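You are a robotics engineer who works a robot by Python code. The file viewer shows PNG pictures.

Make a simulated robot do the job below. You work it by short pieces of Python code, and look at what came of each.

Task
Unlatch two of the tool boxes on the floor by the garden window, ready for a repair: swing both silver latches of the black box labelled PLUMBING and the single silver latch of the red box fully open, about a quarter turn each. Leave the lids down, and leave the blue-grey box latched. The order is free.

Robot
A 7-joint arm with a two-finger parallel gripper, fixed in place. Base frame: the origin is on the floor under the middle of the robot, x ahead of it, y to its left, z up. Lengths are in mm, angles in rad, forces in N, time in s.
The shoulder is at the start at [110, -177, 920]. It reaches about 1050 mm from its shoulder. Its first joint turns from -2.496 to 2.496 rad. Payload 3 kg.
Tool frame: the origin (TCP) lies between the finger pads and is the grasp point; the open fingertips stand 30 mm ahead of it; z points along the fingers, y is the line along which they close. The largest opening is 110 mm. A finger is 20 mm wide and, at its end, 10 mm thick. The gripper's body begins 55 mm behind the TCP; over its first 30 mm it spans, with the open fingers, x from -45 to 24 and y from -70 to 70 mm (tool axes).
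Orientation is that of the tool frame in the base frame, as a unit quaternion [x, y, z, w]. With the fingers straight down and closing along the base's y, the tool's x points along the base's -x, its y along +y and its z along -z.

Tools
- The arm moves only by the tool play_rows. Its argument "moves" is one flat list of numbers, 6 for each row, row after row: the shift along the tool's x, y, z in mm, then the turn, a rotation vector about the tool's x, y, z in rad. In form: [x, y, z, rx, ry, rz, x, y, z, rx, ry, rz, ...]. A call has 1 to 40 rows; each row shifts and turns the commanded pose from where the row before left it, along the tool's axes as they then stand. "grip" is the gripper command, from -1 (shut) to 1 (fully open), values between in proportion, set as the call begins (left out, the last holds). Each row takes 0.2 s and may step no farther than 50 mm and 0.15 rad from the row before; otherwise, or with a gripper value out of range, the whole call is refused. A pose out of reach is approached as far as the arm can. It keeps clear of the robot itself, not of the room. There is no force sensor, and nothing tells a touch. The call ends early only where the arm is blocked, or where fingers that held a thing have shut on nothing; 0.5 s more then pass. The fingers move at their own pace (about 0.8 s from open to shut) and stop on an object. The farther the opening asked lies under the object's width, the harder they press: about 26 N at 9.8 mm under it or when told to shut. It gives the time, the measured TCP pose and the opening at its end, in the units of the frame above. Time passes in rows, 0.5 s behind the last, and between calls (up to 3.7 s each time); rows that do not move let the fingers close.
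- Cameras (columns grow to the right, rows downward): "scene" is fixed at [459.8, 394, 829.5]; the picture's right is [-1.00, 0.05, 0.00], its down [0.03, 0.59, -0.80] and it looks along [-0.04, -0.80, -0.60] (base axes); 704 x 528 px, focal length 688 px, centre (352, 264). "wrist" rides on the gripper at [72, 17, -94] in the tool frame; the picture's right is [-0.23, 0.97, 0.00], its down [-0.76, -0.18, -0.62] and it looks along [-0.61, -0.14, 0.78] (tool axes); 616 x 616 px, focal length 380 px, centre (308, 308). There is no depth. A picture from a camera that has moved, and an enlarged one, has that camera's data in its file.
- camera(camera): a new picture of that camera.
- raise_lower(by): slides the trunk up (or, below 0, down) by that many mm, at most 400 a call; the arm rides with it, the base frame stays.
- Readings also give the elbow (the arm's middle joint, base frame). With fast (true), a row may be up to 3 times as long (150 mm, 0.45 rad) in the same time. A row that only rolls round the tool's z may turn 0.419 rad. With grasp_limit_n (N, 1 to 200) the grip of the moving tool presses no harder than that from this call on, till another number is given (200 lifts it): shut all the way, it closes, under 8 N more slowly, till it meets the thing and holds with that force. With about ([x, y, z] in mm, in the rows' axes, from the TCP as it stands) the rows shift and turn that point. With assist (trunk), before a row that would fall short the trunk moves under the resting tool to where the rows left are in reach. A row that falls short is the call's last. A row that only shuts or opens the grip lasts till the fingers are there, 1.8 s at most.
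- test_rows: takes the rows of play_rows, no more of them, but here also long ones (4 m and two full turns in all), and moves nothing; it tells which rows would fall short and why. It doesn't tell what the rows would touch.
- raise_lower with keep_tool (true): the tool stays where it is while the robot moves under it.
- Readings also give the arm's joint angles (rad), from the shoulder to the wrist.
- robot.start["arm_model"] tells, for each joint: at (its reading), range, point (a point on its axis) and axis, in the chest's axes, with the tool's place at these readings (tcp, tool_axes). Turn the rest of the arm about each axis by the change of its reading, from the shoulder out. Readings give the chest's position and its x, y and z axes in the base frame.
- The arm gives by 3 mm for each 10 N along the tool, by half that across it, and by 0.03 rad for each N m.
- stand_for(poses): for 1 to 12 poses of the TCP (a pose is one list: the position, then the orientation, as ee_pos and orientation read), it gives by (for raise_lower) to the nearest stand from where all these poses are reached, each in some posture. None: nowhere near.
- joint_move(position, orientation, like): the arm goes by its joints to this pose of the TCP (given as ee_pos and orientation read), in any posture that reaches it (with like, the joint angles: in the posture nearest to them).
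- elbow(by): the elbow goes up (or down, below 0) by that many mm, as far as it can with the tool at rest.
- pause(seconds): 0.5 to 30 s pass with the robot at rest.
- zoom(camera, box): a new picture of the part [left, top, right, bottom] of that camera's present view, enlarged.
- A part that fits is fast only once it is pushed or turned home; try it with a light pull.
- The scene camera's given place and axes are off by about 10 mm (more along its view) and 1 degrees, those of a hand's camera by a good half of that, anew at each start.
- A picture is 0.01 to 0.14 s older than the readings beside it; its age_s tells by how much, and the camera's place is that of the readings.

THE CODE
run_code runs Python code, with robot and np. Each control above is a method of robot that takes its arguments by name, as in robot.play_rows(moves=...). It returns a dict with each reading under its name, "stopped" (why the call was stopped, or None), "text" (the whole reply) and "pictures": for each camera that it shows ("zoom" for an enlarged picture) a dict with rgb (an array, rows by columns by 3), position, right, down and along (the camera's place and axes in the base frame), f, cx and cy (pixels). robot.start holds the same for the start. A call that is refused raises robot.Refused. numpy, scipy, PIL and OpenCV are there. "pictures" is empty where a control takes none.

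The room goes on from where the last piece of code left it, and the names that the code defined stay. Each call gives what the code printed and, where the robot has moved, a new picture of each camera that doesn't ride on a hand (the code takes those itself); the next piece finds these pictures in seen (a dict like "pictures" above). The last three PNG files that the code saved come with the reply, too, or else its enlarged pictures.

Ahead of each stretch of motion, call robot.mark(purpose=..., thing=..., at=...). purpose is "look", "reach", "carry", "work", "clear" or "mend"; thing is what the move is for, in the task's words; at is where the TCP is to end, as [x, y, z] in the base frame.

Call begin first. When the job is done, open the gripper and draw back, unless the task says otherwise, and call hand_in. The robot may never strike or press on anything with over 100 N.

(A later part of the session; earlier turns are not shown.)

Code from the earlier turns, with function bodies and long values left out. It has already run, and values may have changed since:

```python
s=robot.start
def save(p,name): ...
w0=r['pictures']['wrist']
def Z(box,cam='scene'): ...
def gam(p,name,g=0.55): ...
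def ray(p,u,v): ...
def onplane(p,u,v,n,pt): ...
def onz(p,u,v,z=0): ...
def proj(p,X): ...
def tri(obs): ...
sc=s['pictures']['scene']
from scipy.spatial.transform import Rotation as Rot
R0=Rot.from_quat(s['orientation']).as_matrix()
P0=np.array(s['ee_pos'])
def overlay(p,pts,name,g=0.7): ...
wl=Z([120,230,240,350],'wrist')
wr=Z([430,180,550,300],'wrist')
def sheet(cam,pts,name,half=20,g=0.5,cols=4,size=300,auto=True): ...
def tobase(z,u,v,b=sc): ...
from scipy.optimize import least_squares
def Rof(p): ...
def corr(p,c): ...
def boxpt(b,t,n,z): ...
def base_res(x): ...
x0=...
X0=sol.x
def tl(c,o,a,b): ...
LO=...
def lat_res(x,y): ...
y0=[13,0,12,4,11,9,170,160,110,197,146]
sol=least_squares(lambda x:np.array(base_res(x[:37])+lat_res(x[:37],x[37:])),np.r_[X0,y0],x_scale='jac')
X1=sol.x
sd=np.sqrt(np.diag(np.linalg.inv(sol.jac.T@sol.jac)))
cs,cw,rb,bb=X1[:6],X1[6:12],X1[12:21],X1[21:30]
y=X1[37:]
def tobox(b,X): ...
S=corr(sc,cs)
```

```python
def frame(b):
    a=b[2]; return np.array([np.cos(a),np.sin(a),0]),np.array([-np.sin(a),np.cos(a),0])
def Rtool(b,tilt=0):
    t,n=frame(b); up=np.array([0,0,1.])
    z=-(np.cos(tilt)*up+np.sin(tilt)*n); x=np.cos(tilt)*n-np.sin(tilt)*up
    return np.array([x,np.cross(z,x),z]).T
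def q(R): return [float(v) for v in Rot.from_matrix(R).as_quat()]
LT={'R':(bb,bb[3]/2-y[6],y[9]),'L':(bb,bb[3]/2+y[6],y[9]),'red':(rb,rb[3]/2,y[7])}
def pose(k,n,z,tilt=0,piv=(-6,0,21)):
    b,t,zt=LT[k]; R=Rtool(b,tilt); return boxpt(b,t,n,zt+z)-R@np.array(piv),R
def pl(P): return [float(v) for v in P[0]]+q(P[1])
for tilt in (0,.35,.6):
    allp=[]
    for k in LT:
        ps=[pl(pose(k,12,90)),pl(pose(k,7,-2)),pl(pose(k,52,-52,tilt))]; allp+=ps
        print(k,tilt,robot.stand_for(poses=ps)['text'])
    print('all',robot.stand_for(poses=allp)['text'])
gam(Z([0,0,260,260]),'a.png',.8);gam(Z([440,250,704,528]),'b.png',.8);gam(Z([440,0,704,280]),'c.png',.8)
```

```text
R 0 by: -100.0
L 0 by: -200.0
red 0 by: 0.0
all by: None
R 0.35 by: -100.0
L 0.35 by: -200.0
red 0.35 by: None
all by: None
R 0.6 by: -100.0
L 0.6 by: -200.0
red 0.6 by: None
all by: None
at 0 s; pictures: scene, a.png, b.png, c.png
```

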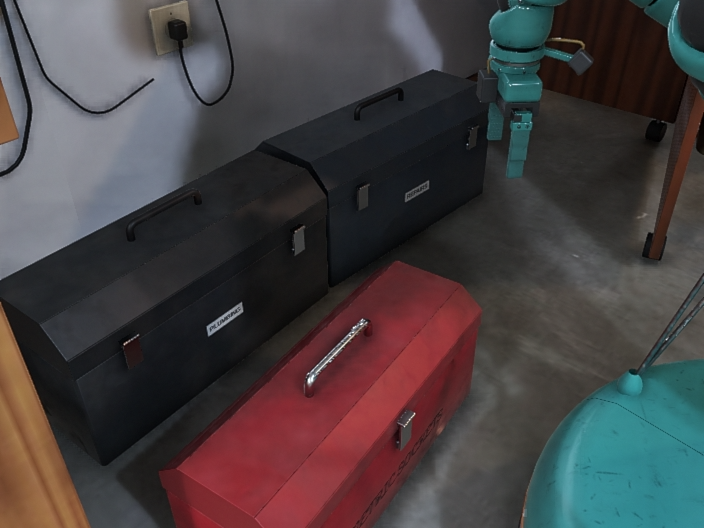

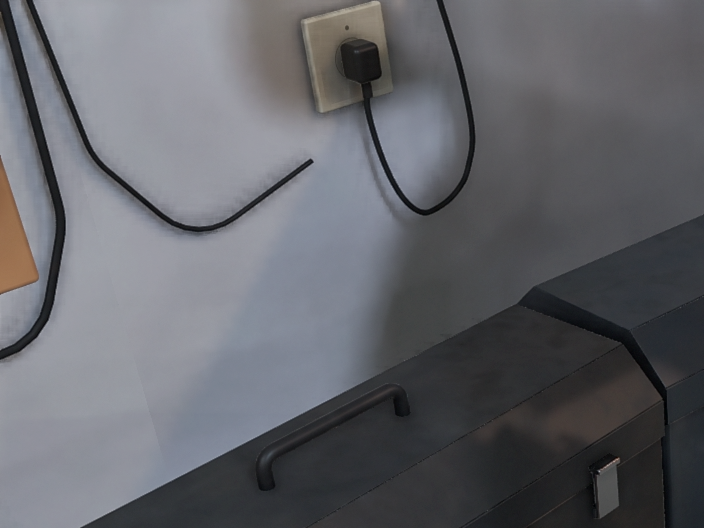

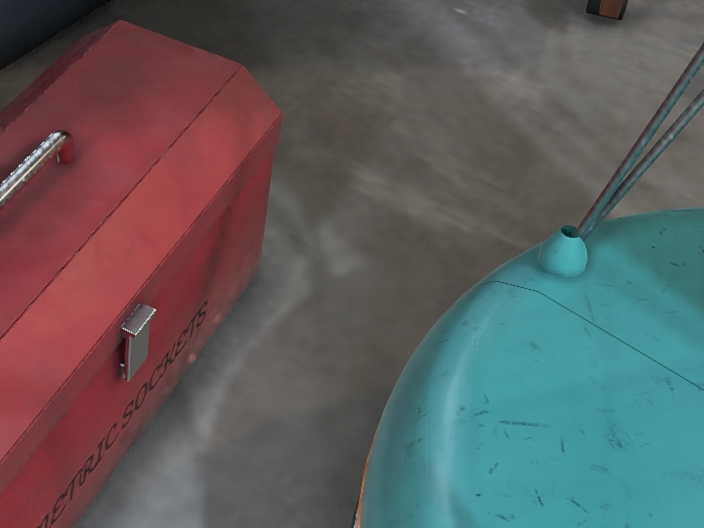

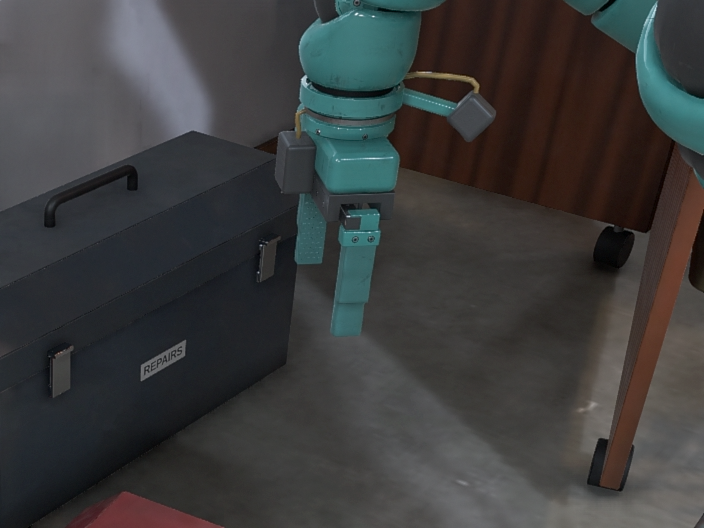

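```python
am=s['arm_model']; at=np.array(am['at']); rng=np.array(am['range']); pts=np.array(am['point']); axs=np.array(am['axis'])
def fk(qj):
    R=np.eye(3);t=np.zeros(3);js=[]
    for i in range(7):
        js.append(R@pts[i]+t)
        Ri=Rot.from_rotvec(axs[i]*(qj[i]-at[i])).as_matrix()
        t=t+R@(pts[i]-Ri@pts[i]);R=R@Ri
    return R@np.array(am['tcp'])+t,R@np.array(am['tool_axes']).T,js
ch0=np.array(s['chest position'])
def ik(P,R,dz,q0):
    def f(qj):
        p,r,_=fk(qj); return np.r_[p+ch0+[0,0,dz]-P,200*Rot.from_matrix(r@R.T).as_rotvec(),0.3*(qj-q0)*np.linalg.norm(axs,axis=1)]
    so=least_squares(f,np.clip(q0,rng[:,0]+1e-4,rng[:,1]-1e-4),bounds=(rng[:,0],rng[:,1]))
    return so.x,np.linalg.norm(so.fun[:6])
for dz in (0,-100,-150,-200,-220):
    qj=at.copy();print('dz',dz)
    for k in LT:
        for a in ((12,170),(12,70),(7,-2),(52,-52)):
            qj,e=ik(*pose(k,*a),dz,qj); print('  ',k,a,qj,round(e,1),(fk(qj)[2][3]+ch0+[0,0,dz]).round())
def rows_to(P,R,wps,step=40,rstep=.12):
    out=[]
    for P2,R2 in wps:
        rv=Rot.from_matrix(R.T@R2).as_rotvec()
        n=max(1,int(np.ceil(np.linalg.norm(P2-P)/step)),int(np.ceil(np.linalg.norm(rv)/rstep)))
        d=(P2-P)/n
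        for i in range(n):
            out+=list(R.T@d)+list(rv/n); R=R@Rot.from_rotvec(rv/n).as_matrix()
        P=P2
    return [float(v) for v in out]
print(robot.test_rows(moves=rows_to(P0,R0,[pose('R',30,180)]))['text'])
print(robot.test_rows(moves=rows_to(P0,R0,[pose('red',10,120),pose('red',7,-2),pose('red',40,-15),pose('red',55,-50),pose('red',55,-65)]))['text'])
```

```text
dz 0
   R (12, 170) [ 0.596  0.244  0.136  0.271  0.197 -0.562 -0.019] 42.7 [ 316. -399.  639.]
   R (12, 70) [ 0.59   0.182  0.131  0.271  0.202 -0.479 -0.001] 67.8 [ 304. -388.  588.]
   R (7, -2) [ 0.578  0.14   0.127  0.272  0.196 -0.417  0.02 ] 98.6 [ 293. -376.  556.]
   R (52, -52) [ 0.576  0.105  0.124  0.272  0.202 -0.394  0.028] 91.2 [ 279. -365.  531.]
   L (12, 170) [ 0.035  0.246  0.135  0.271  0.18  -0.511  0.543] 94.2 [ 403. -255.  640.]
   L (12, 70) [ 0.028  0.188  0.131  0.272  0.184 -0.44   0.563] 119.3 [ 388. -252.  593.]
   L (7, -2) [ 0.022  0.151  0.128  0.272  0.178 -0.39   0.581] 149.4 [ 374. -249.  564.]
   L (52, -52) [-0.02   0.12   0.125  0.272  0.182 -0.372  0.629] 143.4 [ 363. -238.  541.]
   red (12, 170) [-0.081  0.384  0.031 -0.21   0.089 -0.105  0.58 ] 0.0 [ 415. -195.  756.]
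   red (12, 70) [-0.075  0.269  0.023 -0.123  0.109 -0.106  0.578] 0.0 [ 415. -195.  656.]
   red (7, -2) [-0.082  0.186  0.03  -0.033  0.126 -0.144  0.576] 0.0 [ 394. -197.  588.]
   red (52, -52) [-0.209  0.119  0.037  0.008  0.188 -0.132  0.649] 0.0 [ 366. -169.  537.]
dz -100
   R (12, 170) [ 0.594  0.307  0.14   0.271  0.179 -0.636 -0.031] 31.9 [ 322. -404.  593.]
   R (12, 70) [ 0.596  0.244  0.136  0.271  0.197 -0.562 -0.019] 42.7 [ 316. -399.  539.]
   R (7, -2) [ 0.591  0.199  0.132  0.271  0.201 -0.499 -0.006] 62.9 [ 308. -391.  502.]
   R (52, -52) [ 0.595  0.163  0.13   0.271  0.213 -0.481 -0.005] 47.2 [ 297. -385.  474.]
   L (12, 170) [ 0.034  0.305  0.138  0.271  0.165 -0.578  0.528] 83.0 [ 410. -256.  590.]
   L (12, 70) [ 0.035  0.246  0.135  0.271  0.18  -0.511  0.543] 94.2 [ 403. -255.  540.]
   L (7, -2) [ 0.034  0.204  0.132  0.272  0.183 -0.458  0.553] 114.2 [ 393. -254.  506.]
   L (52, -52) [-0.003  0.173  0.13   0.272  0.192 -0.442  0.596] 100.7 [ 385. -243.  481.]
   red (12, 170) [-0.128  0.513  0.06  -0.26   0.013 -0.167  0.638] 0.0 [ 376. -193.  761.]
   red (12, 70) [-0.079  0.385  0.02  -0.209  0.06  -0.106  0.626] 0.0 [ 415. -193.  656.]
   red (7, -2) [-0.064  0.302  0.015 -0.146  0.065 -0.107  0.619] 0.0 [ 418. -197.  585.]
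   red (52, -52) [-0.163  0.235  0.015 -0.129  0.131 -0.064  0.654] 0.0 [ 409. -168.  528.]
dz -150
   R (12, 170) [ 0.59   0.339  0.141  0.271  0.165 -0.668 -0.036] 31.6 [ 323. -403.  570.]
   R (12, 70) [ 0.596  0.275  0.138  0.271  0.189 -0.601 -0.025] 35.6 [ 320. -403.  515.]
   R (7, -2) [ 0.594  0.23   0.135  0.271  0.198 -0.541 -0.015] 50.6 [ 314. -397.  477.]
   R (52, -52) [ 0.6    0.195  0.132  0.271  0.213 -0.527 -0.015] 31.0 [ 305. -392.  449.]
   L (12, 170) [ 0.032  0.335  0.139  0.271  0.153 -0.607  0.522] 82.3 [ 411. -255.  566.]
   L (12, 70) [ 0.036  0.275  0.137  0.271  0.174 -0.546  0.535] 86.9 [ 408. -256.  515.]
   L (7, -2) [ 0.038  0.233  0.134  0.271  0.181 -0.493  0.543] 101.8 [ 400. -256.  479.]
   L (52, -52) [ 0.002  0.202  0.132  0.271  0.193 -0.481  0.584] 84.8 [ 394. -245.  454.]
   red (12, 170) [ 0.054  0.581 -0.11  -0.259  0.062 -0.235  0.757] 0.0 [ 333. -197.  757.]
   red (12, 70) [-0.041  0.447 -0.053 -0.238 -0.056 -0.131  0.835] 0.0 [ 398. -188.  659.]
   red (7, -2) [-0.054  0.359 -0.032 -0.189 -0.089 -0.108  0.836] 0.0 [ 416. -188.  585.]
   red (52, -52) [-0.194  0.29  -0.004 -0.181 -0.019 -0.049  0.859] 0.0 [ 416. -152.  524.]
dz -200
   R (12, 170) [ 0.579  0.38   0.141  0.254  0.137 -0.681 -0.05 ] 35.0 [ 322. -399.  555.]
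   R (12, 70) [ 0.594  0.307  0.139  0.271  0.179 -0.636 -0.031] 31.9 [ 322. -404.  493.]
   R (7, -2) [ 0.595  0.262  0.137  0.271  0.192 -0.58  -0.022] 41.9 [ 319. -401.  454.]
   R (52, -52) [ 0.603  0.227  0.135  0.27   0.21  -0.572 -0.023] 18.6 [ 312. -399.  425.]
   L (12, 170) [ 0.028  0.364  0.139  0.272  0.139 -0.632  0.516] 84.8 [ 409. -254.  541.]
   L (12, 70) [ 0.034  0.305  0.138  0.271  0.165 -0.578  0.528] 83.0 [ 410. -256.  490.]
   L (7, -2) [ 0.039  0.262  0.136  0.271  0.176 -0.528  0.535] 93.0 [ 406. -257.  454.]
   L (52, -52) [ 0.006  0.232  0.134  0.271  0.191 -0.52   0.574] 72.5 [ 402. -247.  428.]
   red (12, 170) [ 0.717  0.646 -0.519 -0.167  0.353 -0.373  0.772] 0.0 [ 252. -209.  722.]
   red (12, 70) [ 0.526  0.497 -0.518 -0.19  -0.094 -0.258  1.217] 0.0 [ 327. -223.  653.]
   red (7, -2) [ 0.441  0.394 -0.516 -0.199 -0.569 -0.215  1.667] 0.0 [ 362. -220.  587.]
   red (52, -52) [ 0.372  0.301 -0.628 -0.297 -1.351 -0.212  2.755] 3.7 [ 363. -190.  536.]
dz -220
   R (12, 170) [ 0.574  0.399  0.14   0.243  0.12  -0.681 -0.056] 37.6 [ 321. -396.  551.]
   R (12, 70) [ 0.593  0.32   0.14   0.271  0.173 -0.649 -0.033] 31.4 [ 323. -404.  484.]
   R (7, -2) [ 0.595  0.274  0.138  0.271  0.188 -0.595 -0.024] 39.4 [ 320. -402.  444.]
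   R (52, -52) [ 0.604  0.24   0.136  0.27   0.207 -0.589 -0.026] 14.6 [ 314. -401.  416.]
   L (12, 170) [ 0.025  0.376  0.139  0.272  0.132 -0.641  0.514] 86.7 [ 408. -253.  531.]
   L (12, 70) [ 0.034  0.317  0.138  0.271  0.161 -0.59   0.526] 82.4 [ 411. -256.  480.]
   L (7, -2) [ 0.039  0.274  0.136  0.271  0.173 -0.541  0.532] 90.5 [ 407. -257.  444.]
   L (52, -52) [ 0.006  0.244  0.135  0.271  0.189 -0.535  0.571] 68.6 [ 405. -247.  418.]
   red (12, 170) [ 0.971  0.646 -0.628 -0.104  0.375 -0.439  0.797] 9.4 [ 235. -219.  694.]
   red (12, 70) [ 0.736  0.51  -0.628 -0.155 -0.047 -0.313  1.188] 0.0 [ 297. -239.  641.]
   red (7, -2) [ 0.6    0.405 -0.595 -0.176 -0.472 -0.263  1.552] 0.0 [ 341. -242.  580.]
   red (52, -52) [ 0.351  0.334 -0.628 -0.275 -1.1   -0.198  2.522] 5.8 [ 360. -184.  538.]
every row is in reach
would fall short: row 1, 2, 3, 4, 5, 6, 7, 8, 9 (row 1: joint 3, 4 at its end (1 is at the shoulder); short by 6.0 mm and 0.017 rad; another posture of the arm reaches the last pose; with assist the robot looks for a place from which the rows are in reach)
at 0 s; pictures: scene
```

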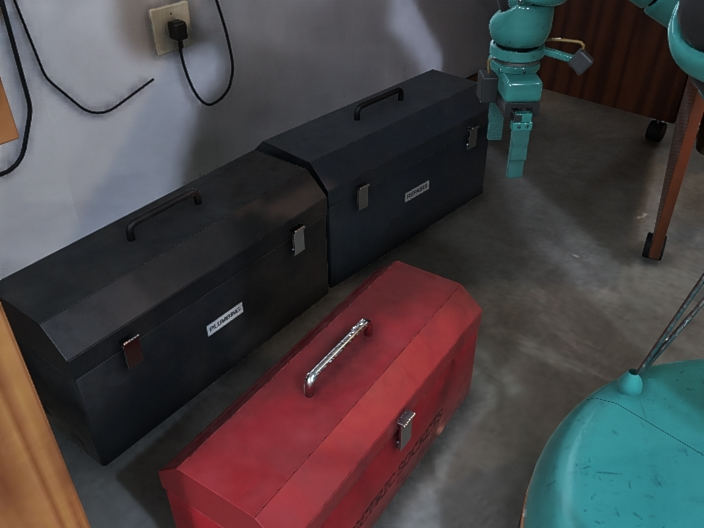

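```python
def sh(P,dz): return (P[0]+np.array([0,0,dz]),P[1])
for k in ('R','L'):
    for dz in (50,100,130,160,200,220):
        wps=[pose('R',30,180)]+[sh(p,dz) for p in (pose(k,20,90),pose(k,7,-2),pose(k,30,-8),pose(k,46,-24),pose(k,52,-47),pose(k,50,-60))]
        print(k,dz,robot.test_rows(moves=rows_to(P0,R0,wps))['text'])
for dz in (0,50,100,150,200):
    wps=[pose('R',30,180)]+[sh(p,dz) for p in (pose('L',150,90),pose('red',10,120),pose('red',7,-2),pose('red',40,-15),pose('red',55,-50),pose('red',55,-60))]
    print('red',dz,robot.test_rows(moves=rows_to(P0,R0,wps,step=60))['text'])
for k in LT:
  for tilt in (0,.1,.2,.3):
    print(k,tilt,[robot.stand_for(poses=[pl(p)])['text'] for p in (pose(k,7,-2,tilt),pose(k,52,-47,tilt),pose(k,52,-60,tilt))])
```

```text
R 50 every row is in reach
R 100 every row is in reach
R 130 every row is in reach
R 160 would fall short: row 10 (row 10: joint 3, 6 at its end (1 is at the shoulder); short by 31.0 mm and 0.0 rad; another posture of the arm reaches the last pose; with assist the robot looks for a place from which the rows are in reach)
R 200 would fall short: row 10, 11 (row 10: joint 3, 6 at its end (1 is at the shoulder); short by 35.0 mm and 0.0 rad; another posture of the arm reaches the last pose; with assist the robot looks for a place from which the rows are in reach)
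R 220 would fall short: row 10, 11, 12 (row 10: joint 3, 6 at its end (1 is at the shoulder); short by 27.0 mm and 0.0 rad; another posture of the arm reaches the last pose; with assist the robot looks for a place from which the rows are in reach)
L 50 would fall short: row 20 (row 20: the arm can't take that pose from this posture; short by 15.0 mm and 0.0 rad; the last pose is in reach with the trunk moved by -50.0 mm; with assist the robot looks for a place from which the rows are in reach)
L 100 every row is in reach
L 130 every row is in reach
L 160 every row is in reach
L 200 would fall short: row 12, 13, 14 (row 12: joint 3, 6 at its end (1 is at the shoulder); short by 10.0 mm and 0.0 rad; another posture of the arm reaches the last pose; with assist the robot looks for a place from which the rows are in reach)
L 220 would fall short: row 12, 13, 14, 15, 16, 17 (row 12: joint 3, 6 at its end (1 is at the shoulder); short by 32.0 mm and 0.0 rad; another posture of the arm reaches the last pose; with assist the robot looks for a place from which the rows are in reach)
red 0 would fall short: row 18 (row 18: joint 3, 4 at its end (1 is at the shoulder); short by 13.0 mm and 0.0 rad; another posture of the arm reaches the last pose; with assist the robot looks for a place from which the rows are in reach)
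red 50 would fall short: row 18, 19 (row 18: joint 3, 4 at its end (1 is at the shoulder); short by 42.0 mm and 0.0 rad; another posture of the arm reaches the last pose; with assist the robot looks for a place from which the rows are in reach)
red 100 would fall short: row 17, 18, 19, 20, 21, 22 (row 17: joint 3, 4, 6 at its end (1 is at the shoulder); short by 11.0 mm and 0.0 rad; another posture of the arm reaches the last pose; with assist the robot looks for a place from which the rows are in reach)
red 150 would fall short: row 10, 11, 12, 13, 14, 15, 16, 17, 18, 19, 20, 21, 22, 23, 24 (row 10: joint 3, 6 at its end (1 is at the shoulder); short by 44.0 mm and 0.017 rad; the last pose is in reach with the trunk moved by 50.0 mm; with assist the robot looks for a place from which the rows are in reach)
red 200 would fall short: row 8, 9, 10, 11, 12, 13, 14, 15, 16, 17, 18, 19, 20, 21, 22, 23, 24 (row 8: joint 3, 6 at its end (1 is at the shoulder); short by 10.0 mm and 0.0 rad; the last pose is in reach with the trunk moved by 100.0 mm; with assist the robot looks for a place from which the rows are in reach)
R 0 ['by: -200.0', 'by: -200.0', 'by: -200.0']
R 0.1 ['by: -100.0', 'by: -100.0', 'by: -200.0']
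R 0.2 ['by: -100.0', 'by: -100.0', 'by: -100.0']
R 0.3 ['by: -100.0', 'by: -100.0', 'by: -100.0']
L 0 ['by: -200.0', 'by: -200.0', 'by: -200.0']
L 0.1 ['by: -200.0', 'by: -200.0', 'by: -200.0']
L 0.2 ['by: -200.0', 'by: -200.0', 'by: -200.0']
L 0.3 ['by: -200.0', 'by: -200.0', 'by: -200.0']
red 0 ['by: 0.0', 'by: 0.0', 'by: 0.0']
red 0.1 ['by: 0.0', 'by: 0.0', 'by: 0.0']
red 0.2 ['by: 0.0', 'by: 0.0', 'by: None']
red 0.3 ['by: 0.0', 'by: None', 'by: None']
at 0 s; pictures: scene
```

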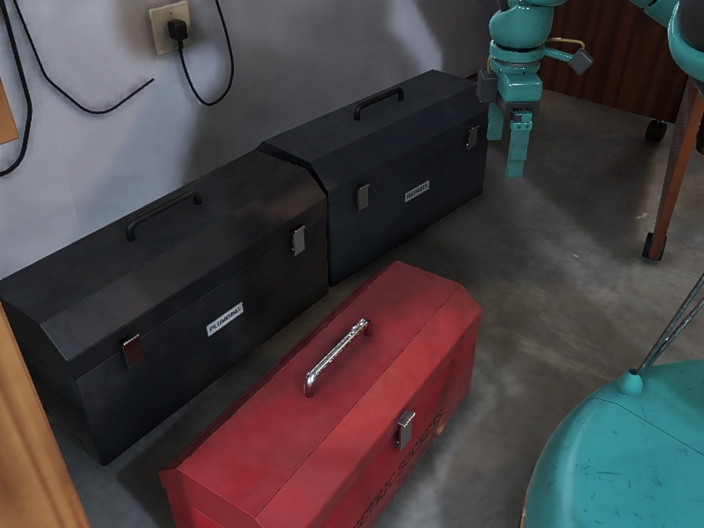

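```python
ns=np.round(np.linalg.norm(axs,axis=1)).astype(int); ua=axs/np.linalg.norm(axs,axis=1)[:,None]
chain=[];d=ua[0].copy();prev=pts[0]
for i in range(7):
    if ns[i]==1: chain.append((i,pts[i],ua[i])); print(i,'dir check',d@ua[i],np.linalg.norm(np.cross(pts[i]-prev,d)))
    else:
        ds=[Rot.from_rotvec(ua[i]*at[i]*j).apply(d) for j in range(ns[i]+1)]
        M=np.array([ds[0],sum(ds[1:-1])]).T; l,res,_,_=np.linalg.lstsq(M,pts[i]-prev,rcond=None); print(i,l,res)
        p=prev+l[0]*ds[0]
        for j in range(ns[i]): chain.append((i,p.copy(),ua[i])); p=p+l[1]*ds[j+1]
        d=ds[-1]
    prev=pts[i]
def fk(qj):
    R=np.eye(3);t=np.zeros(3);js=[]
    for i,p,a in chain:
        js.append(R@p+t)
        Ri=Rot.from_rotvec(a*(qj[i]-at[i])).as_matrix()
        t=t+R@(p-Ri@p);R=R@Ri
    return R@np.array(am['tcp'])+t,R@np.array(am['tool_axes']).T,js
def ikc(P,R,dz,q0):
    mid=rng.mean(1);hw=(rng[:,1]-rng[:,0])/2
    def f(qj):
        p,r,_=fk(qj); return np.r_[p+ch0+[0,0,dz]-P,200*Rot.from_matrix(r@R.T).as_rotvec(),1.5*((qj-mid)/hw)**3]
    so=least_squares(f,np.clip(q0,rng[:,0]+1e-4,rng[:,1]-1e-4),bounds=(rng[:,0],rng[:,1]),max_nfev=150)
    return so.x,np.linalg.norm(so.fun[:6])
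for dz in (50,0,-100,-150,-200):
    qj=at.copy();print('dz',dz)
    for k in LT:
        for a in ((12,170),(12,70),(7,-2),(52,-55)):
            qj,e=ikc(*pose(k,*a),dz,qj); print('  ',k,a,qj,round(e,1),(fk(qj)[2][9]+ch0+[0,0,dz]).round())
```

```text
0 dir check 1.0 0.0
1 [85.185 65.051] [0.004]
2 [65.109 65.13 ] [0.002]
3 [65.232 65.141] [0.]
4 dir check 0.9999999873912692 0.0358028019661299
5 [59.136 65.127] [0.001]
6 dir check 0.9999999355347515 0.0835097378180888
dz 50
   R (12, 170) [ 0.25   0.227  0.439  0.265  0.682 -0.628  0.053] 0.0 [ 339. -447.  614.]
   R (12, 70) [ 0.175  0.256  0.386  0.135  0.529 -0.497 -0.111] 0.0 [ 369. -427.  582.]
   R (7, -2) [ 0.682  0.351  0.061 -0.005  0.072 -0.347 -0.114] 0.0 [ 399. -458.  581.]
   R (52, -55) [ 0.556  0.31   0.128 -0.002  0.19  -0.316 -0.164] 0.0 [ 379. -432.  541.]
   L (12, 170) [-0.239  0.45   0.308 -0.013  0.133 -0.447  0.313] 0.0 [ 548. -246.  707.]
   L (12, 70) [ 0.23   0.392 -0.     0.007  0.002 -0.387  0.479] 12.4 [ 531. -276.  631.]
   L (7, -2) [ 0.233  0.355 -0.     0.003  0.002 -0.314  0.476] 41.9 [ 507. -272.  587.]
   L (52, -55) [ 0.198  0.323 -0.     0.003  0.002 -0.284  0.51 ] 41.4 [ 485. -253.  551.]
   red (12, 170) [ 0.837  0.553 -0.628 -0.297  0.392 -0.305  0.718] 130.3 [ 488. -224.  711.]
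   red (12, 70) [ 1.056  0.439 -0.628 -0.297 -0.245 -0.205  1.088] 84.5 [ 441. -256.  635.]
   red (7, -2) [ 1.631  0.271 -0.628 -0.297 -1.29  -0.26   1.456] 40.6 [ 352. -306.  561.]
   red (52, -55) [ 1.519  0.237 -0.518 -0.297 -1.566 -0.262  1.624] 37.5 [ 339. -284.  517.]
dz 0
   R (12, 170) [ 0.267  0.236  0.471  0.296  0.752 -0.674  0.097] 0.0 [ 335. -456.  590.]
   R (12, 70) [ 0.227  0.229  0.407  0.219  0.605 -0.574 -0.007] 0.0 [ 348. -438.  542.]
   R (7, -2) [ 0.213  0.38   0.344 -0.044  0.307 -0.359 -0.294] 0.0 [ 421. -436.  576.]
   R (52, -55) [ 0.131  0.351  0.371 -0.073  0.433 -0.31  -0.364] 0.0 [ 406. -416.  543.]
   L (12, 170) [-0.371  0.476  0.4   -0.011  0.105 -0.477  0.27 ] 0.0 [ 546. -235.  692.]
   L (12, 70) [ 0.038  0.426  0.124 -0.007  0.077 -0.42   0.41 ] 0.0 [ 548. -266.  620.]
   L (7, -2) [ 0.233  0.381 -0.     0.006  0.002 -0.363  0.476] 22.6 [ 524. -276.  567.]
   L (52, -55) [ 0.199  0.348 -0.     0.006  0.002 -0.335  0.51 ] 18.6 [ 505. -257.  530.]
   red (12, 170) [ 0.775  0.602 -0.628 -0.297  0.549 -0.363  0.635] 148.8 [ 502. -211.  699.]
   red (12, 70) [ 0.924  0.5   -0.628 -0.297  0.152 -0.249  0.853] 108.9 [ 469. -238.  624.]
   red (7, -2) [ 1.142  0.411 -0.628 -0.297 -0.479 -0.194  1.219] 70.8 [ 426. -269.  569.]
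   red (52, -55) [ 1.531  0.269 -0.628 -0.297 -1.205 -0.282  1.499] 57.1 [ 364. -280.  511.]
dz -100
   R (12, 170) [ 0.174  0.242  0.628  0.308  1.039 -0.681  0.158] 27.1 [ 314. -464.  548.]
   R (12, 70) [ 0.267  0.236  0.471  0.296  0.752 -0.674  0.097] 0.0 [ 335. -456.  490.]
   R (7, -2) [ 0.23   0.235  0.423  0.234  0.627 -0.599  0.007] 0.0 [ 349. -443.  457.]
   R (52, -55) [ 0.28   0.165  0.408  0.283  0.711 -0.582  0.108] 0.0 [ 301. -431.  412.]
   L (12, 170) [-0.498  0.519  0.489  0.025  0.013 -0.555  0.231] 0.0 [ 541. -223.  652.]
   L (12, 70) [-0.371  0.476  0.4   -0.011  0.105 -0.477  0.27 ] 0.0 [ 546. -235.  592.]
   L (7, -2) [-0.086  0.44   0.209 -0.009  0.107 -0.436  0.361] 0.0 [ 551. -259.  540.]
   L (52, -55) [-0.321  0.408  0.326 -0.028  0.228 -0.396  0.321] 0.0 [ 530. -226.  507.]
   red (12, 170) [-0.627  0.646  0.628 -0.288 -0.635 -0.449  0.561] 186.0 [ 511. -197.  636.]
   red (12, 70) [-0.658  0.603  0.628 -0.297 -0.543 -0.363  0.522] 148.8 [ 503. -189.  599.]
   red (7, -2) [-0.741  0.533  0.628 -0.297 -0.299 -0.278  0.381] 119.2 [ 485. -173.  547.]
   red (52, -55) [-1.016  0.449  0.628 -0.297  0.117 -0.239  0.26 ] 111.5 [ 447. -107.  491.]
dz -150
   R (12, 170) [ 0.326  0.242  0.628  0.369  1.203 -0.681  0.28 ] 49.6 [ 282. -480.  513.]
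   R (12, 70) [ 0.061  0.249  0.62   0.254  0.893 -0.681  0.056] 0.1 [ 341. -450.  487.]
   R (7, -2) [ 0.249  0.239  0.455  0.273  0.697 -0.65   0.058] 0.0 [ 342. -452.  431.]
   R (52, -55) [ 0.312  0.167  0.447  0.324  0.807 -0.63   0.174] 0.0 [ 293. -443.  388.]
   L (12, 170) [-0.512  0.542  0.497  0.046 -0.045 -0.595  0.22 ] 0.0 [ 540. -220.  631.]
   L (12, 70) [-0.453  0.499  0.458  0.003  0.061 -0.514  0.246] 0.0 [ 543. -228.  573.]
   L (7, -2) [-0.277  0.465  0.339 -0.01   0.114 -0.465  0.296] 0.0 [ 550. -244.  526.]
   L (52, -55) [-0.475  0.452  0.437 -0.056  0.179 -0.404  0.259] 0.0 [ 532. -215.  503.]
   red (12, 170) [-0.74   0.646  0.628 -0.201 -0.571 -0.575  0.45 ] 206.6 [ 519. -167.  614.]
   red (12, 70) [-0.616  0.646  0.628 -0.297 -0.647 -0.416  0.575] 164.8 [ 510. -200.  583.]
   red (7, -2) [-0.67   0.583  0.628 -0.297 -0.487 -0.336  0.482] 138.8 [ 499. -188.  534.]
   red (52, -55) [-0.892  0.507  0.628 -0.297 -0.213 -0.287  0.443] 135.1 [ 472. -126.  478.]
dz -200
   R (12, 170) [ 0.437  0.258  0.628  0.408  1.326 -0.681  0.363] 68.9 [ 260. -491.  483.]
   R (12, 70) [ 0.174  0.242  0.628  0.308  1.039 -0.681  0.158] 27.1 [ 314. -464.  448.]
   R (7, -2) [ 0.183  0.251  0.531  0.277  0.798 -0.681  0.073] 0.0 [ 342. -456.  415.]
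   R (52, -55) [ 0.344  0.179  0.481  0.355  0.9   -0.673  0.229] 0.0 [ 290. -455.  366.]
   L (12, 170) [-0.5    0.568  0.483  0.061 -0.114 -0.63   0.211] 0.0 [ 541. -219.  613.]
   L (12, 70) [-0.498  0.519  0.489  0.025  0.013 -0.555  0.231] 0.0 [ 541. -223.  552.]
   L (7, -2) [-0.383  0.49   0.414 -0.003  0.078 -0.497  0.262] 0.0 [ 547. -236.  510.]
   L (52, -55) [-0.578  0.491  0.517 -0.063  0.089 -0.425  0.229] 0.0 [ 530. -207.  493.]
   red (12, 170) [-0.84   0.646  0.628 -0.114 -0.583 -0.681  0.344] 219.7 [ 519. -140.  594.]
   red (12, 70) [-0.627  0.646  0.628 -0.288 -0.635 -0.449  0.561] 186.0 [ 511. -197.  536.]
   red (7, -2) [-0.618  0.632  0.628 -0.297 -0.616 -0.394  0.549] 155.8 [ 508. -201.  522.]
   red (52, -55) [-0.808  0.559  0.628 -0.297 -0.42  -0.342  0.553] 155.9 [ 490. -140.  465.]
at 0 s; pictures: none, as the robot has not moved
```

```python
rs=np.random.default_rng(0)
def allik(P,R,dz,N=14):
    out=[]
    for i in range(N):
        qj,e=ikc(P,R,dz,rs.uniform(rng[:,0],rng[:,1]))
        if e<2 and not any(np.abs(qj-o).max()<.15 for o in out): out.append(qj)
    return out
for dz in (100,0,-100):
    for a in ((12,70),(52,-55)):
        for qj in allik(*pose('red',*a),dz):
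            print(dz,a,qj,(fk(qj)[2][5]+ch0+[0,0,dz]).round(),(fk(qj)[2][9]+ch0+[0,0,dz]).round())
```

```text
100 (12, 70) [-0.327 -0.113  0.477  0.491 -2.255  0.491 -1.854] [  60. -226.  691.] [ 207. -319.  551.]
100 (12, 70) [ 0.363 -0.106 -0.416  0.501 -0.776 -0.519 -0.039] [  63. -132.  688.] [208. -59. 537.]
100 (52, -55) [ 1.737 -0.257 -0.419  0.323  2.037  0.214  2.396] [158. -48. 726.] [320. -56. 543.]
100 (52, -55) [ 0.436 -0.092 -0.214  0.368  2.703  0.403 -2.896] [  68. -143.  682.] [167. -96. 470.]
100 (52, -55) [-1.307 -0.179  0.41   0.326 -2.169  0.288 -1.452] [ 109. -279.  703.] [ 267. -298.  518.]
100 (52, -55) [-0.657 -0.102  0.265  0.361  0.557 -0.385  1.226] [  74. -227.  685.] [ 188. -270.  478.]
0 (12, 70) [ 0.006 -0.072 -0.503  0.614 -1.026 -0.615 -0.113] [  70. -146.  586.] [214. -43. 487.]
0 (12, 70) [ 0.109 -0.072  0.501  0.614  1.028 -0.615  1.278] [  66. -204.  586.] [ 198. -323.  487.]
0 (52, -55) [ 0.558 -0.159 -0.541  0.471  2.175  0.419  2.934] [  54. -103.  601.] [213. -24. 462.]
0 (52, -55) [ 0.319 -0.135 -0.393  0.496 -0.71  -0.49   0.031] [  46. -130.  593.] [170. -50. 427.]
0 (52, -55) [-0.393 -0.135  0.389  0.496  0.707 -0.491  1.32 ] [  50. -229.  593.] [ 179. -300.  426.]
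-100 (52, -55) [ 0.023 -0.113  0.48   0.618  0.916 -0.596  1.336] [  46. -206.  491.] [ 174. -309.  372.]
-100 (52, -55) [-0.127 -0.12  -0.385  0.624  2.384  0.634 -3.002] [  40. -162.  490.] [150. -64. 352.]
-100 (52, -55) [-0.099 -0.113 -0.482  0.618 -0.915 -0.597  0.019] [  44. -154.  491.] [164. -42. 372.]
-100 (52, -55) [-0.022 -0.107 -0.626  0.607  2.02   0.53   3.002] [  51. -141.  495.] [189. -19. 406.]
-100 (52, -55) [ 0.009 -0.111  0.511  0.616 -2.179  0.583 -1.77 ] [  48. -209.  492.] [ 179. -315.  379.]
at 0 s; pictures: none, as the robot has not moved
```

```python
from scipy.spatial.transform import Slerp
from scipy.interpolate import CubicSpline
last=s
def cur(): return np.array(last['ee_pos'],float),Rot.from_quat(last['orientation']).as_matrix()
def bez(ctrl,u):
    c=np.array(ctrl,float)
    while len(c)>1: c=(1-u)*c[:-1]+u*c[1:]
    return c[0]
def smooth(ctrl,R2,n):
    P,R=cur(); ctrl=[P]+list(ctrl)
    us=np.linspace(0,1,400); C=np.array([bez(ctrl,u) for u in us]); sl=np.r_[0,np.cumsum(np.linalg.norm(np.diff(C,axis=0),axis=1))]; sl/=sl[-1]
    w=np.minimum(1,np.minimum(np.arange(n)+.7,n-np.arange(n)-.3)/2.2); ss=np.cumsum(w)/w.sum()
    sp=Slerp([0,1],Rot.from_matrix([R,R2]))
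    return [(bez(ctrl,np.interp(a,sl,us)),sp(min(a,1)).as_matrix()) for a in ss]
def rows(wps): return rows_to(*cur(),wps,step=49,rstep=.149)
def rep(r):
    global last; last=r
    print({k:r[k] for k in('stopped','clock','ee_pos','orientation','opening','joint angles','chest position')}); return r
def g(mm): return mm/55-1
def W(): 
    r=robot.camera(camera='wrist'); return r['pictures']['wrist']
tgt=pose('R',22,165); wps=smooth([tgt[0]],tgt[1],10); mv=rows(wps)
t_=robot.test_rows(moves=mv)['text'];print(t_)
if t_.startswith('every'):
    robot.mark(purpose='reach',thing='right silver latch of the black PLUMBING box',at=[float(v) for v in pose('R',7,-2)[0]])
    rep(robot.play_rows(moves=mv,grip=g(50))); print(tgt[0])
    w1=W(); gam(w1,'w1.png',.7)
```

```text
every row is in reach
{'stopped': None, 'clock': 2.5, 'ee_pos': [505.9, -574.1, 376.7], 'orientation': [0.346, 0.938, 0.001, -0.001], 'opening': 50.5, 'joint angles': [0.251, 0.22, 0.499, 0.305, 0.826, -0.67, 0.133], 'chest position': [1.2, -1.8, 833.8]}
[ 504.012 -574.069  379.087]
at 3 s; pictures: scene, w1.png
```

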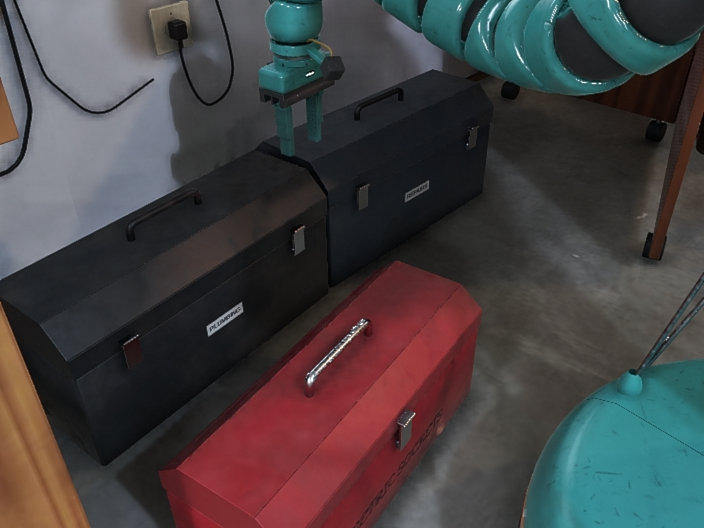

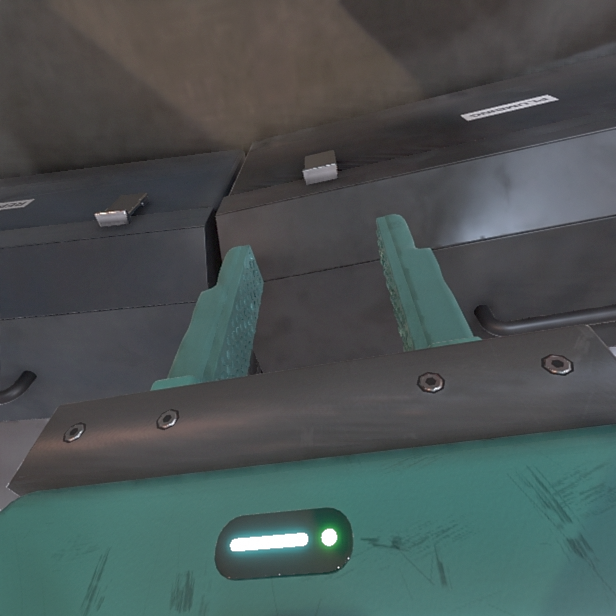

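```python
def latpts(k,th=0,hinge=(7,-46)):
    b,t,zt=LT[k]; wc,n0,n1,tk,wp,npl=y[:6]; Lh=y[9]-y[10]; out=[]
    for a,n,z in [(wc,n0,0),(wc,n1,0),(-wc,n1,0),(-wc,n0,0),(wc,n1,-tk),(wp,npl,-Lh),(-wp,npl,-Lh)]:
        dn,dz=n-hinge[0],z-hinge[1]
        out.append(boxpt(b,t+a,hinge[0]+dn*np.cos(th)+dz*np.sin(th),zt+hinge[1]-dn*np.sin(th)+dz*np.cos(th)))
    return out
L_,D_,c_,hs,hl,ht=bb[3:]
bp=[boxpt(bb,*p) for p in[(2,-2,0),(0,0,hs),(0,0,hl),(0,-c_,ht)]]
za=Z([280,125,360,205],'wrist'); overlay(corr(za,cw),latpts('R'),'a.png')
zb=Z([180,125,300,245],'wrist'); overlay(corr(zb,cw),bp,'b.png',.5)
P1,R1=cur()
zc=Z([255,95,355,170]); overlay(corr(zc,cs),[P1+R1@np.array([x,yy,30]) for x in(-10,10) for yy in(-25.2,34.5)],'c.png')
print([proj(corr(za,cw),X) for X in latpts('R')])
```

```text
[array([451.734, 407.03 ]), array([431.325, 293.22 ]), array([177.66 , 350.915]), array([203.697, 461.951]), array([429.512, 280.706]), array([414.984, 189.188]), array([197.473, 239.854])]
at 3 s; pictures: a.png, b.png, c.png
```

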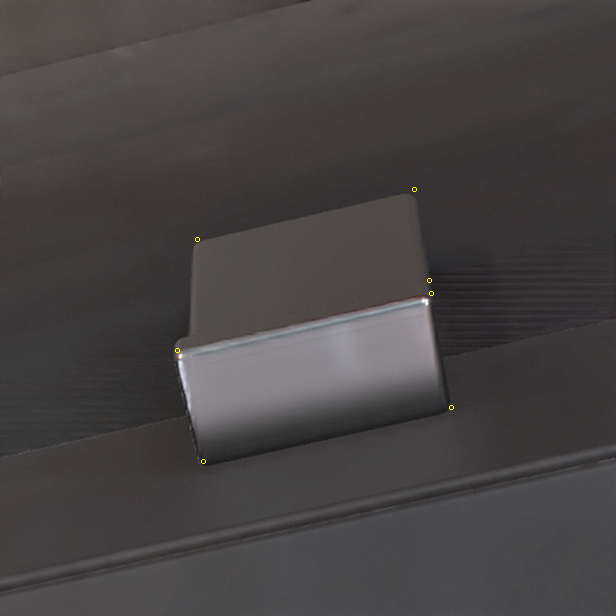

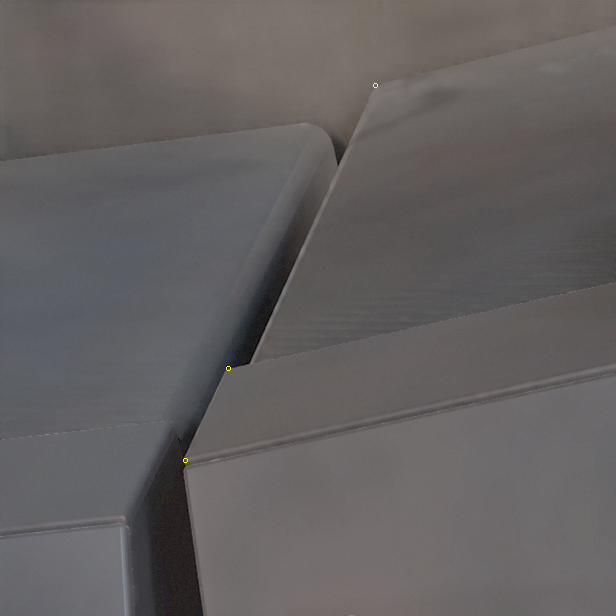

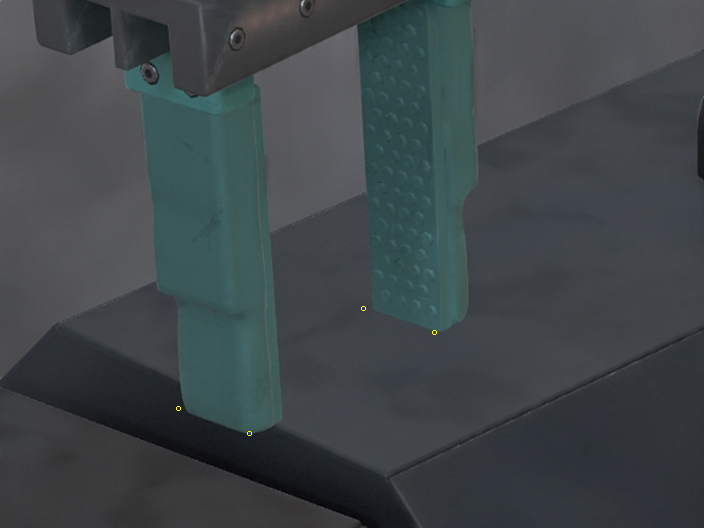

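```python
rep(robot.raise_lower(by=-125))
P1,R1=cur(); print(tobox(bb,P1),LT['R'][1:],Rot.from_matrix(R1.T@Rtool(bb)).as_rotvec())
def look(k,th=0,hw=70,hs=45,hinge=(7,-46)):
    w=W(); c=np.mean([proj(corr(w,cw),X) for X in latpts(k,th,hinge)],0).round().astype(int)
    za=Z([int(c[0]-hw),int(c[1]-hw),int(c[0]+hw),int(c[1]+hw)],'wrist'); overlay(corr(za,cw),latpts(k,th,hinge),'a.png')
    c=np.mean([proj(corr(sc,cs),X) for X in latpts(k,th,hinge)],0).round().astype(int)
    zb=Z([int(c[0]-hs),int(c[1]-hs),int(c[0]+hs),int(c[1]+hs)]); overlay(corr(zb,cs),latpts(k,th,hinge),'b.png',.55)
    return corr(za,cw),corr(zb,cs)
za,zb=look('R')
```

```text
{'stopped': None, 'clock': 4.6, 'ee_pos': [505.7, -574.6, 252.9], 'orientation': [0.346, 0.938, 0.0, 0.0], 'opening': 50.5, 'joint angles': [0.211, 0.218, 0.522, 0.293, 0.852, -0.661, 0.122], 'chest position': [1.3, -1.9, 711.4]}
[ 85.409  26.373 252.9  ] (np.float64(84.71305982761143), np.float64(193.08666845992616)) [0.    0.    0.003]
at 5 s; pictures: scene, a.png, b.png
```

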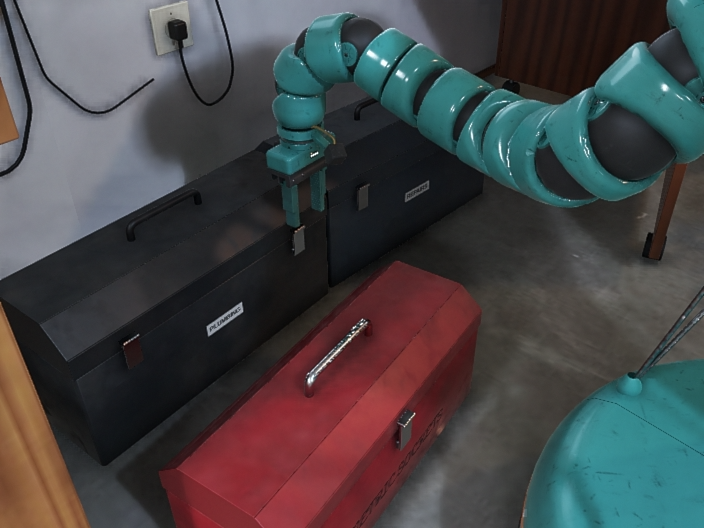

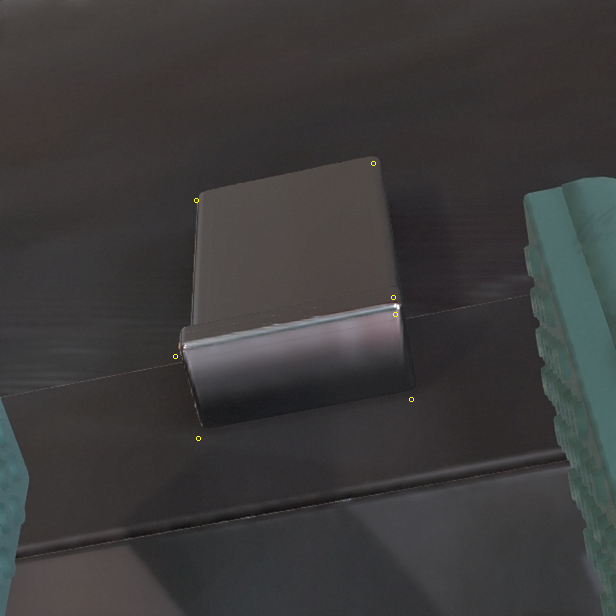

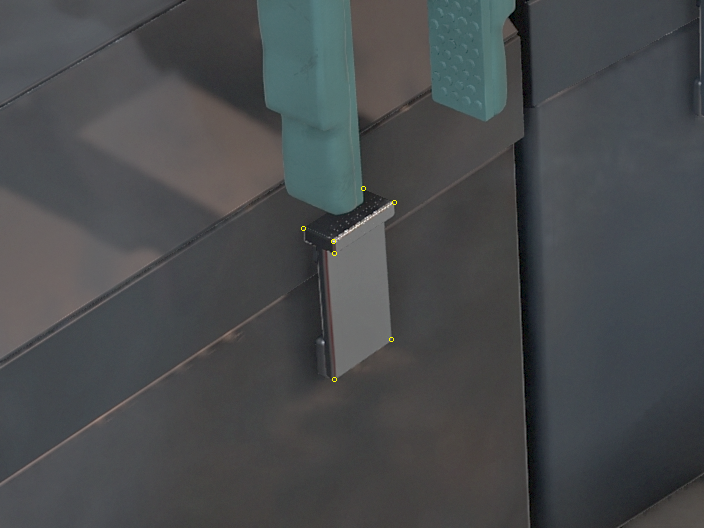

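```python
OFF={'R':np.array([.6,1.0,0]),'L':np.zeros(3),'red':np.zeros(3)}
def posek(k,n,z,tilt=0):
    P,R=pose(k,n,z,tilt); t_,n_=frame(LT[k][0]); o=OFF[k]; return P+o[0]*t_+o[1]*n_+[0,0,o[2]],R
tgt=posek('R',7,-2); mv=rows(smooth([posek('R',7,20)[0],tgt[0]],tgt[1],4))
t_=robot.test_rows(moves=mv)['text'];print(t_)
if t_.startswith('every'):
    rep(robot.play_rows(moves=mv)); print(tobox(bb,cur()[0]),tobox(bb,tgt[0]))
    if np.linalg.norm(cur()[0]-tgt[0])<2.5:
        rep(robot.play_rows(moves=[0]*6,grip=-1,grasp_limit_n=12)); print(tobox(bb,cur()[0]))
    za,zb=look('R')
```

```text
every row is in reach
{'stopped': None, 'clock': 6.6, 'ee_pos': [515.9, -581.8, 213.0], 'orientation': [0.346, 0.938, 0.0, 0.0], 'opening': 50.5, 'joint angles': [0.166, 0.23, 0.487, 0.241, 0.724, -0.616, 0.031], 'chest position': [1.3, -1.9, 711.3]}
[ 86.589  13.944 213.   ] [ 85.313  14.    212.087]
{'stopped': None, 'clock': 8.6, 'ee_pos': [516.0, -583.9, 212.3], 'orientation': [0.351, 0.937, -0.002, 0.0], 'opening': 26.2, 'joint angles': [0.164, 0.23, 0.487, 0.243, 0.723, -0.616, 0.038], 'chest position': [1.4, -2.1, 711.3]}
[ 85.061  12.501 212.3  ]
at 9 s; pictures: scene, a.png, b.png
```

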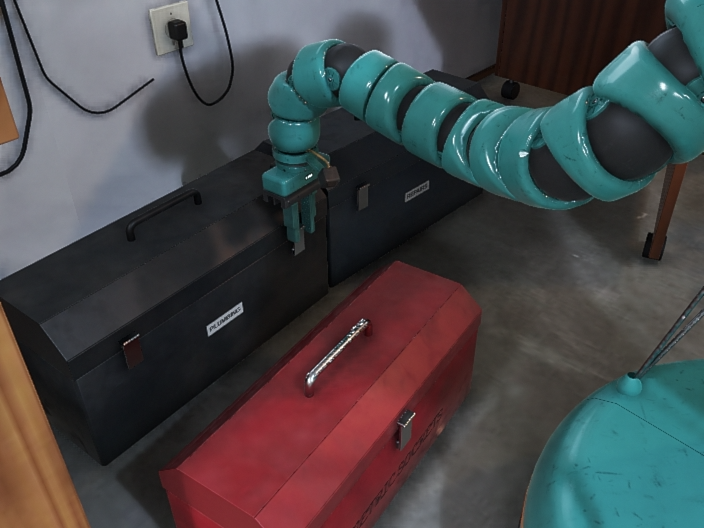

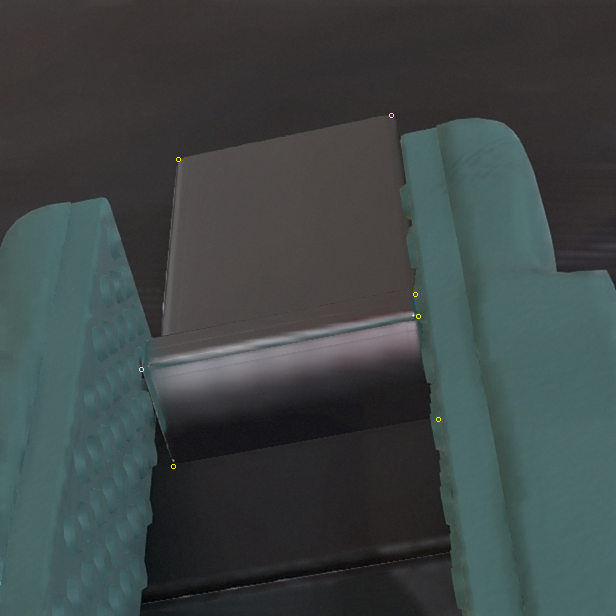

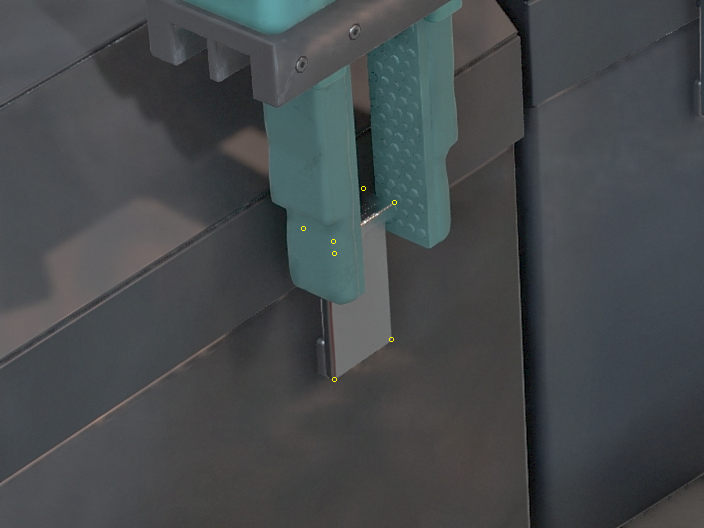

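```python
def arc(k,degs,hinge=(6.5,-46),shrink=1.5):
    out=[]
    for dg in degs:
        th=np.radians(dg); dn,dz=7-hinge[0],-2-hinge[1]-shrink*dg/90
        out.append(posek(k,hinge[0]+dn*np.cos(th)+dz*np.sin(th),hinge[1]-dn*np.sin(th)+dz*np.cos(th)))
    return out
print(robot.test_rows(moves=rows(arc('R',range(10,110,10))))['text'])
robot.mark(purpose='work',thing='right silver latch of the black PLUMBING box',at=[float(v) for v in arc('R',[90])[0][0]])
wps=arc('R',[6,16,28,40,50])
rep(robot.play_rows(moves=rows(wps))); print(tobox(bb,cur()[0]),tobox(bb,wps[-1][0]))
za,zb=look('R',np.radians(50),hinge=(6.5,-46))
```

```text
every row is in reach
{'stopped': None, 'clock': 9.9, 'ee_pos': [488.3, -559.3, 197.6], 'orientation': [0.348, 0.938, 0.002, 0.001], 'opening': 26.2, 'joint angles': [0.234, 0.175, 0.499, 0.304, 0.871, -0.625, 0.162], 'chest position': [1.3, -2.1, 711.3]}
[ 85.686  49.542 197.6  ] [ 85.313  46.889 195.451]
at 10 s; pictures: scene, a.png, b.png
```

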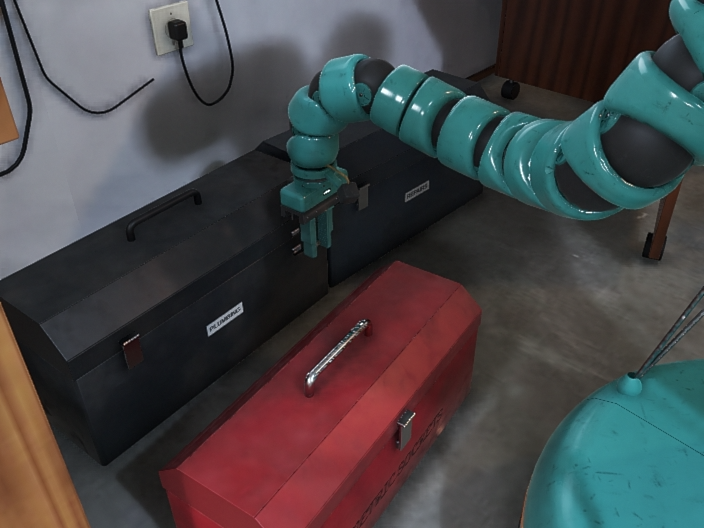

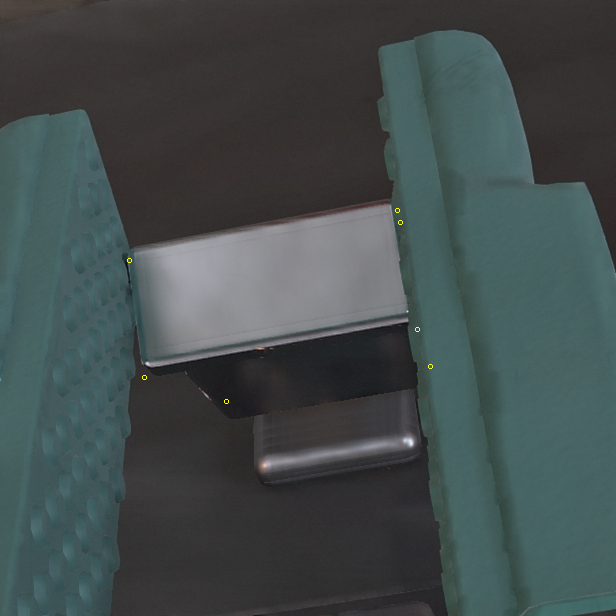

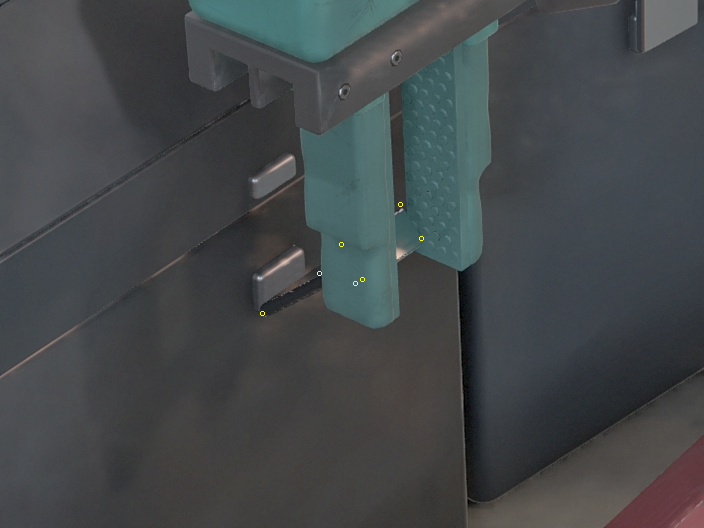

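```python
wps=arc('R',[60,70,80,88,93],shrink=0.5)
rep(robot.play_rows(moves=rows(wps))); print(tobox(bb,cur()[0]),tobox(bb,wps[-1][0]))
za,zb=look('R',np.radians(90),hinge=(6.5,-46))
```

```text
{'stopped': None, 'clock': 11.4, 'ee_pos': [482.7, -554.9, 167.7], 'orientation': [0.348, 0.938, 0.002, 0.001], 'opening': 25.9, 'joint angles': [0.222, 0.162, 0.483, 0.291, 0.85, -0.602, 0.15], 'chest position': [-0.4, -0.9, 710.2]}
[ 85.377  56.657 167.7  ] [ 85.313  56.898 165.312]
at 11 s; pictures: scene, a.png, b.png
```

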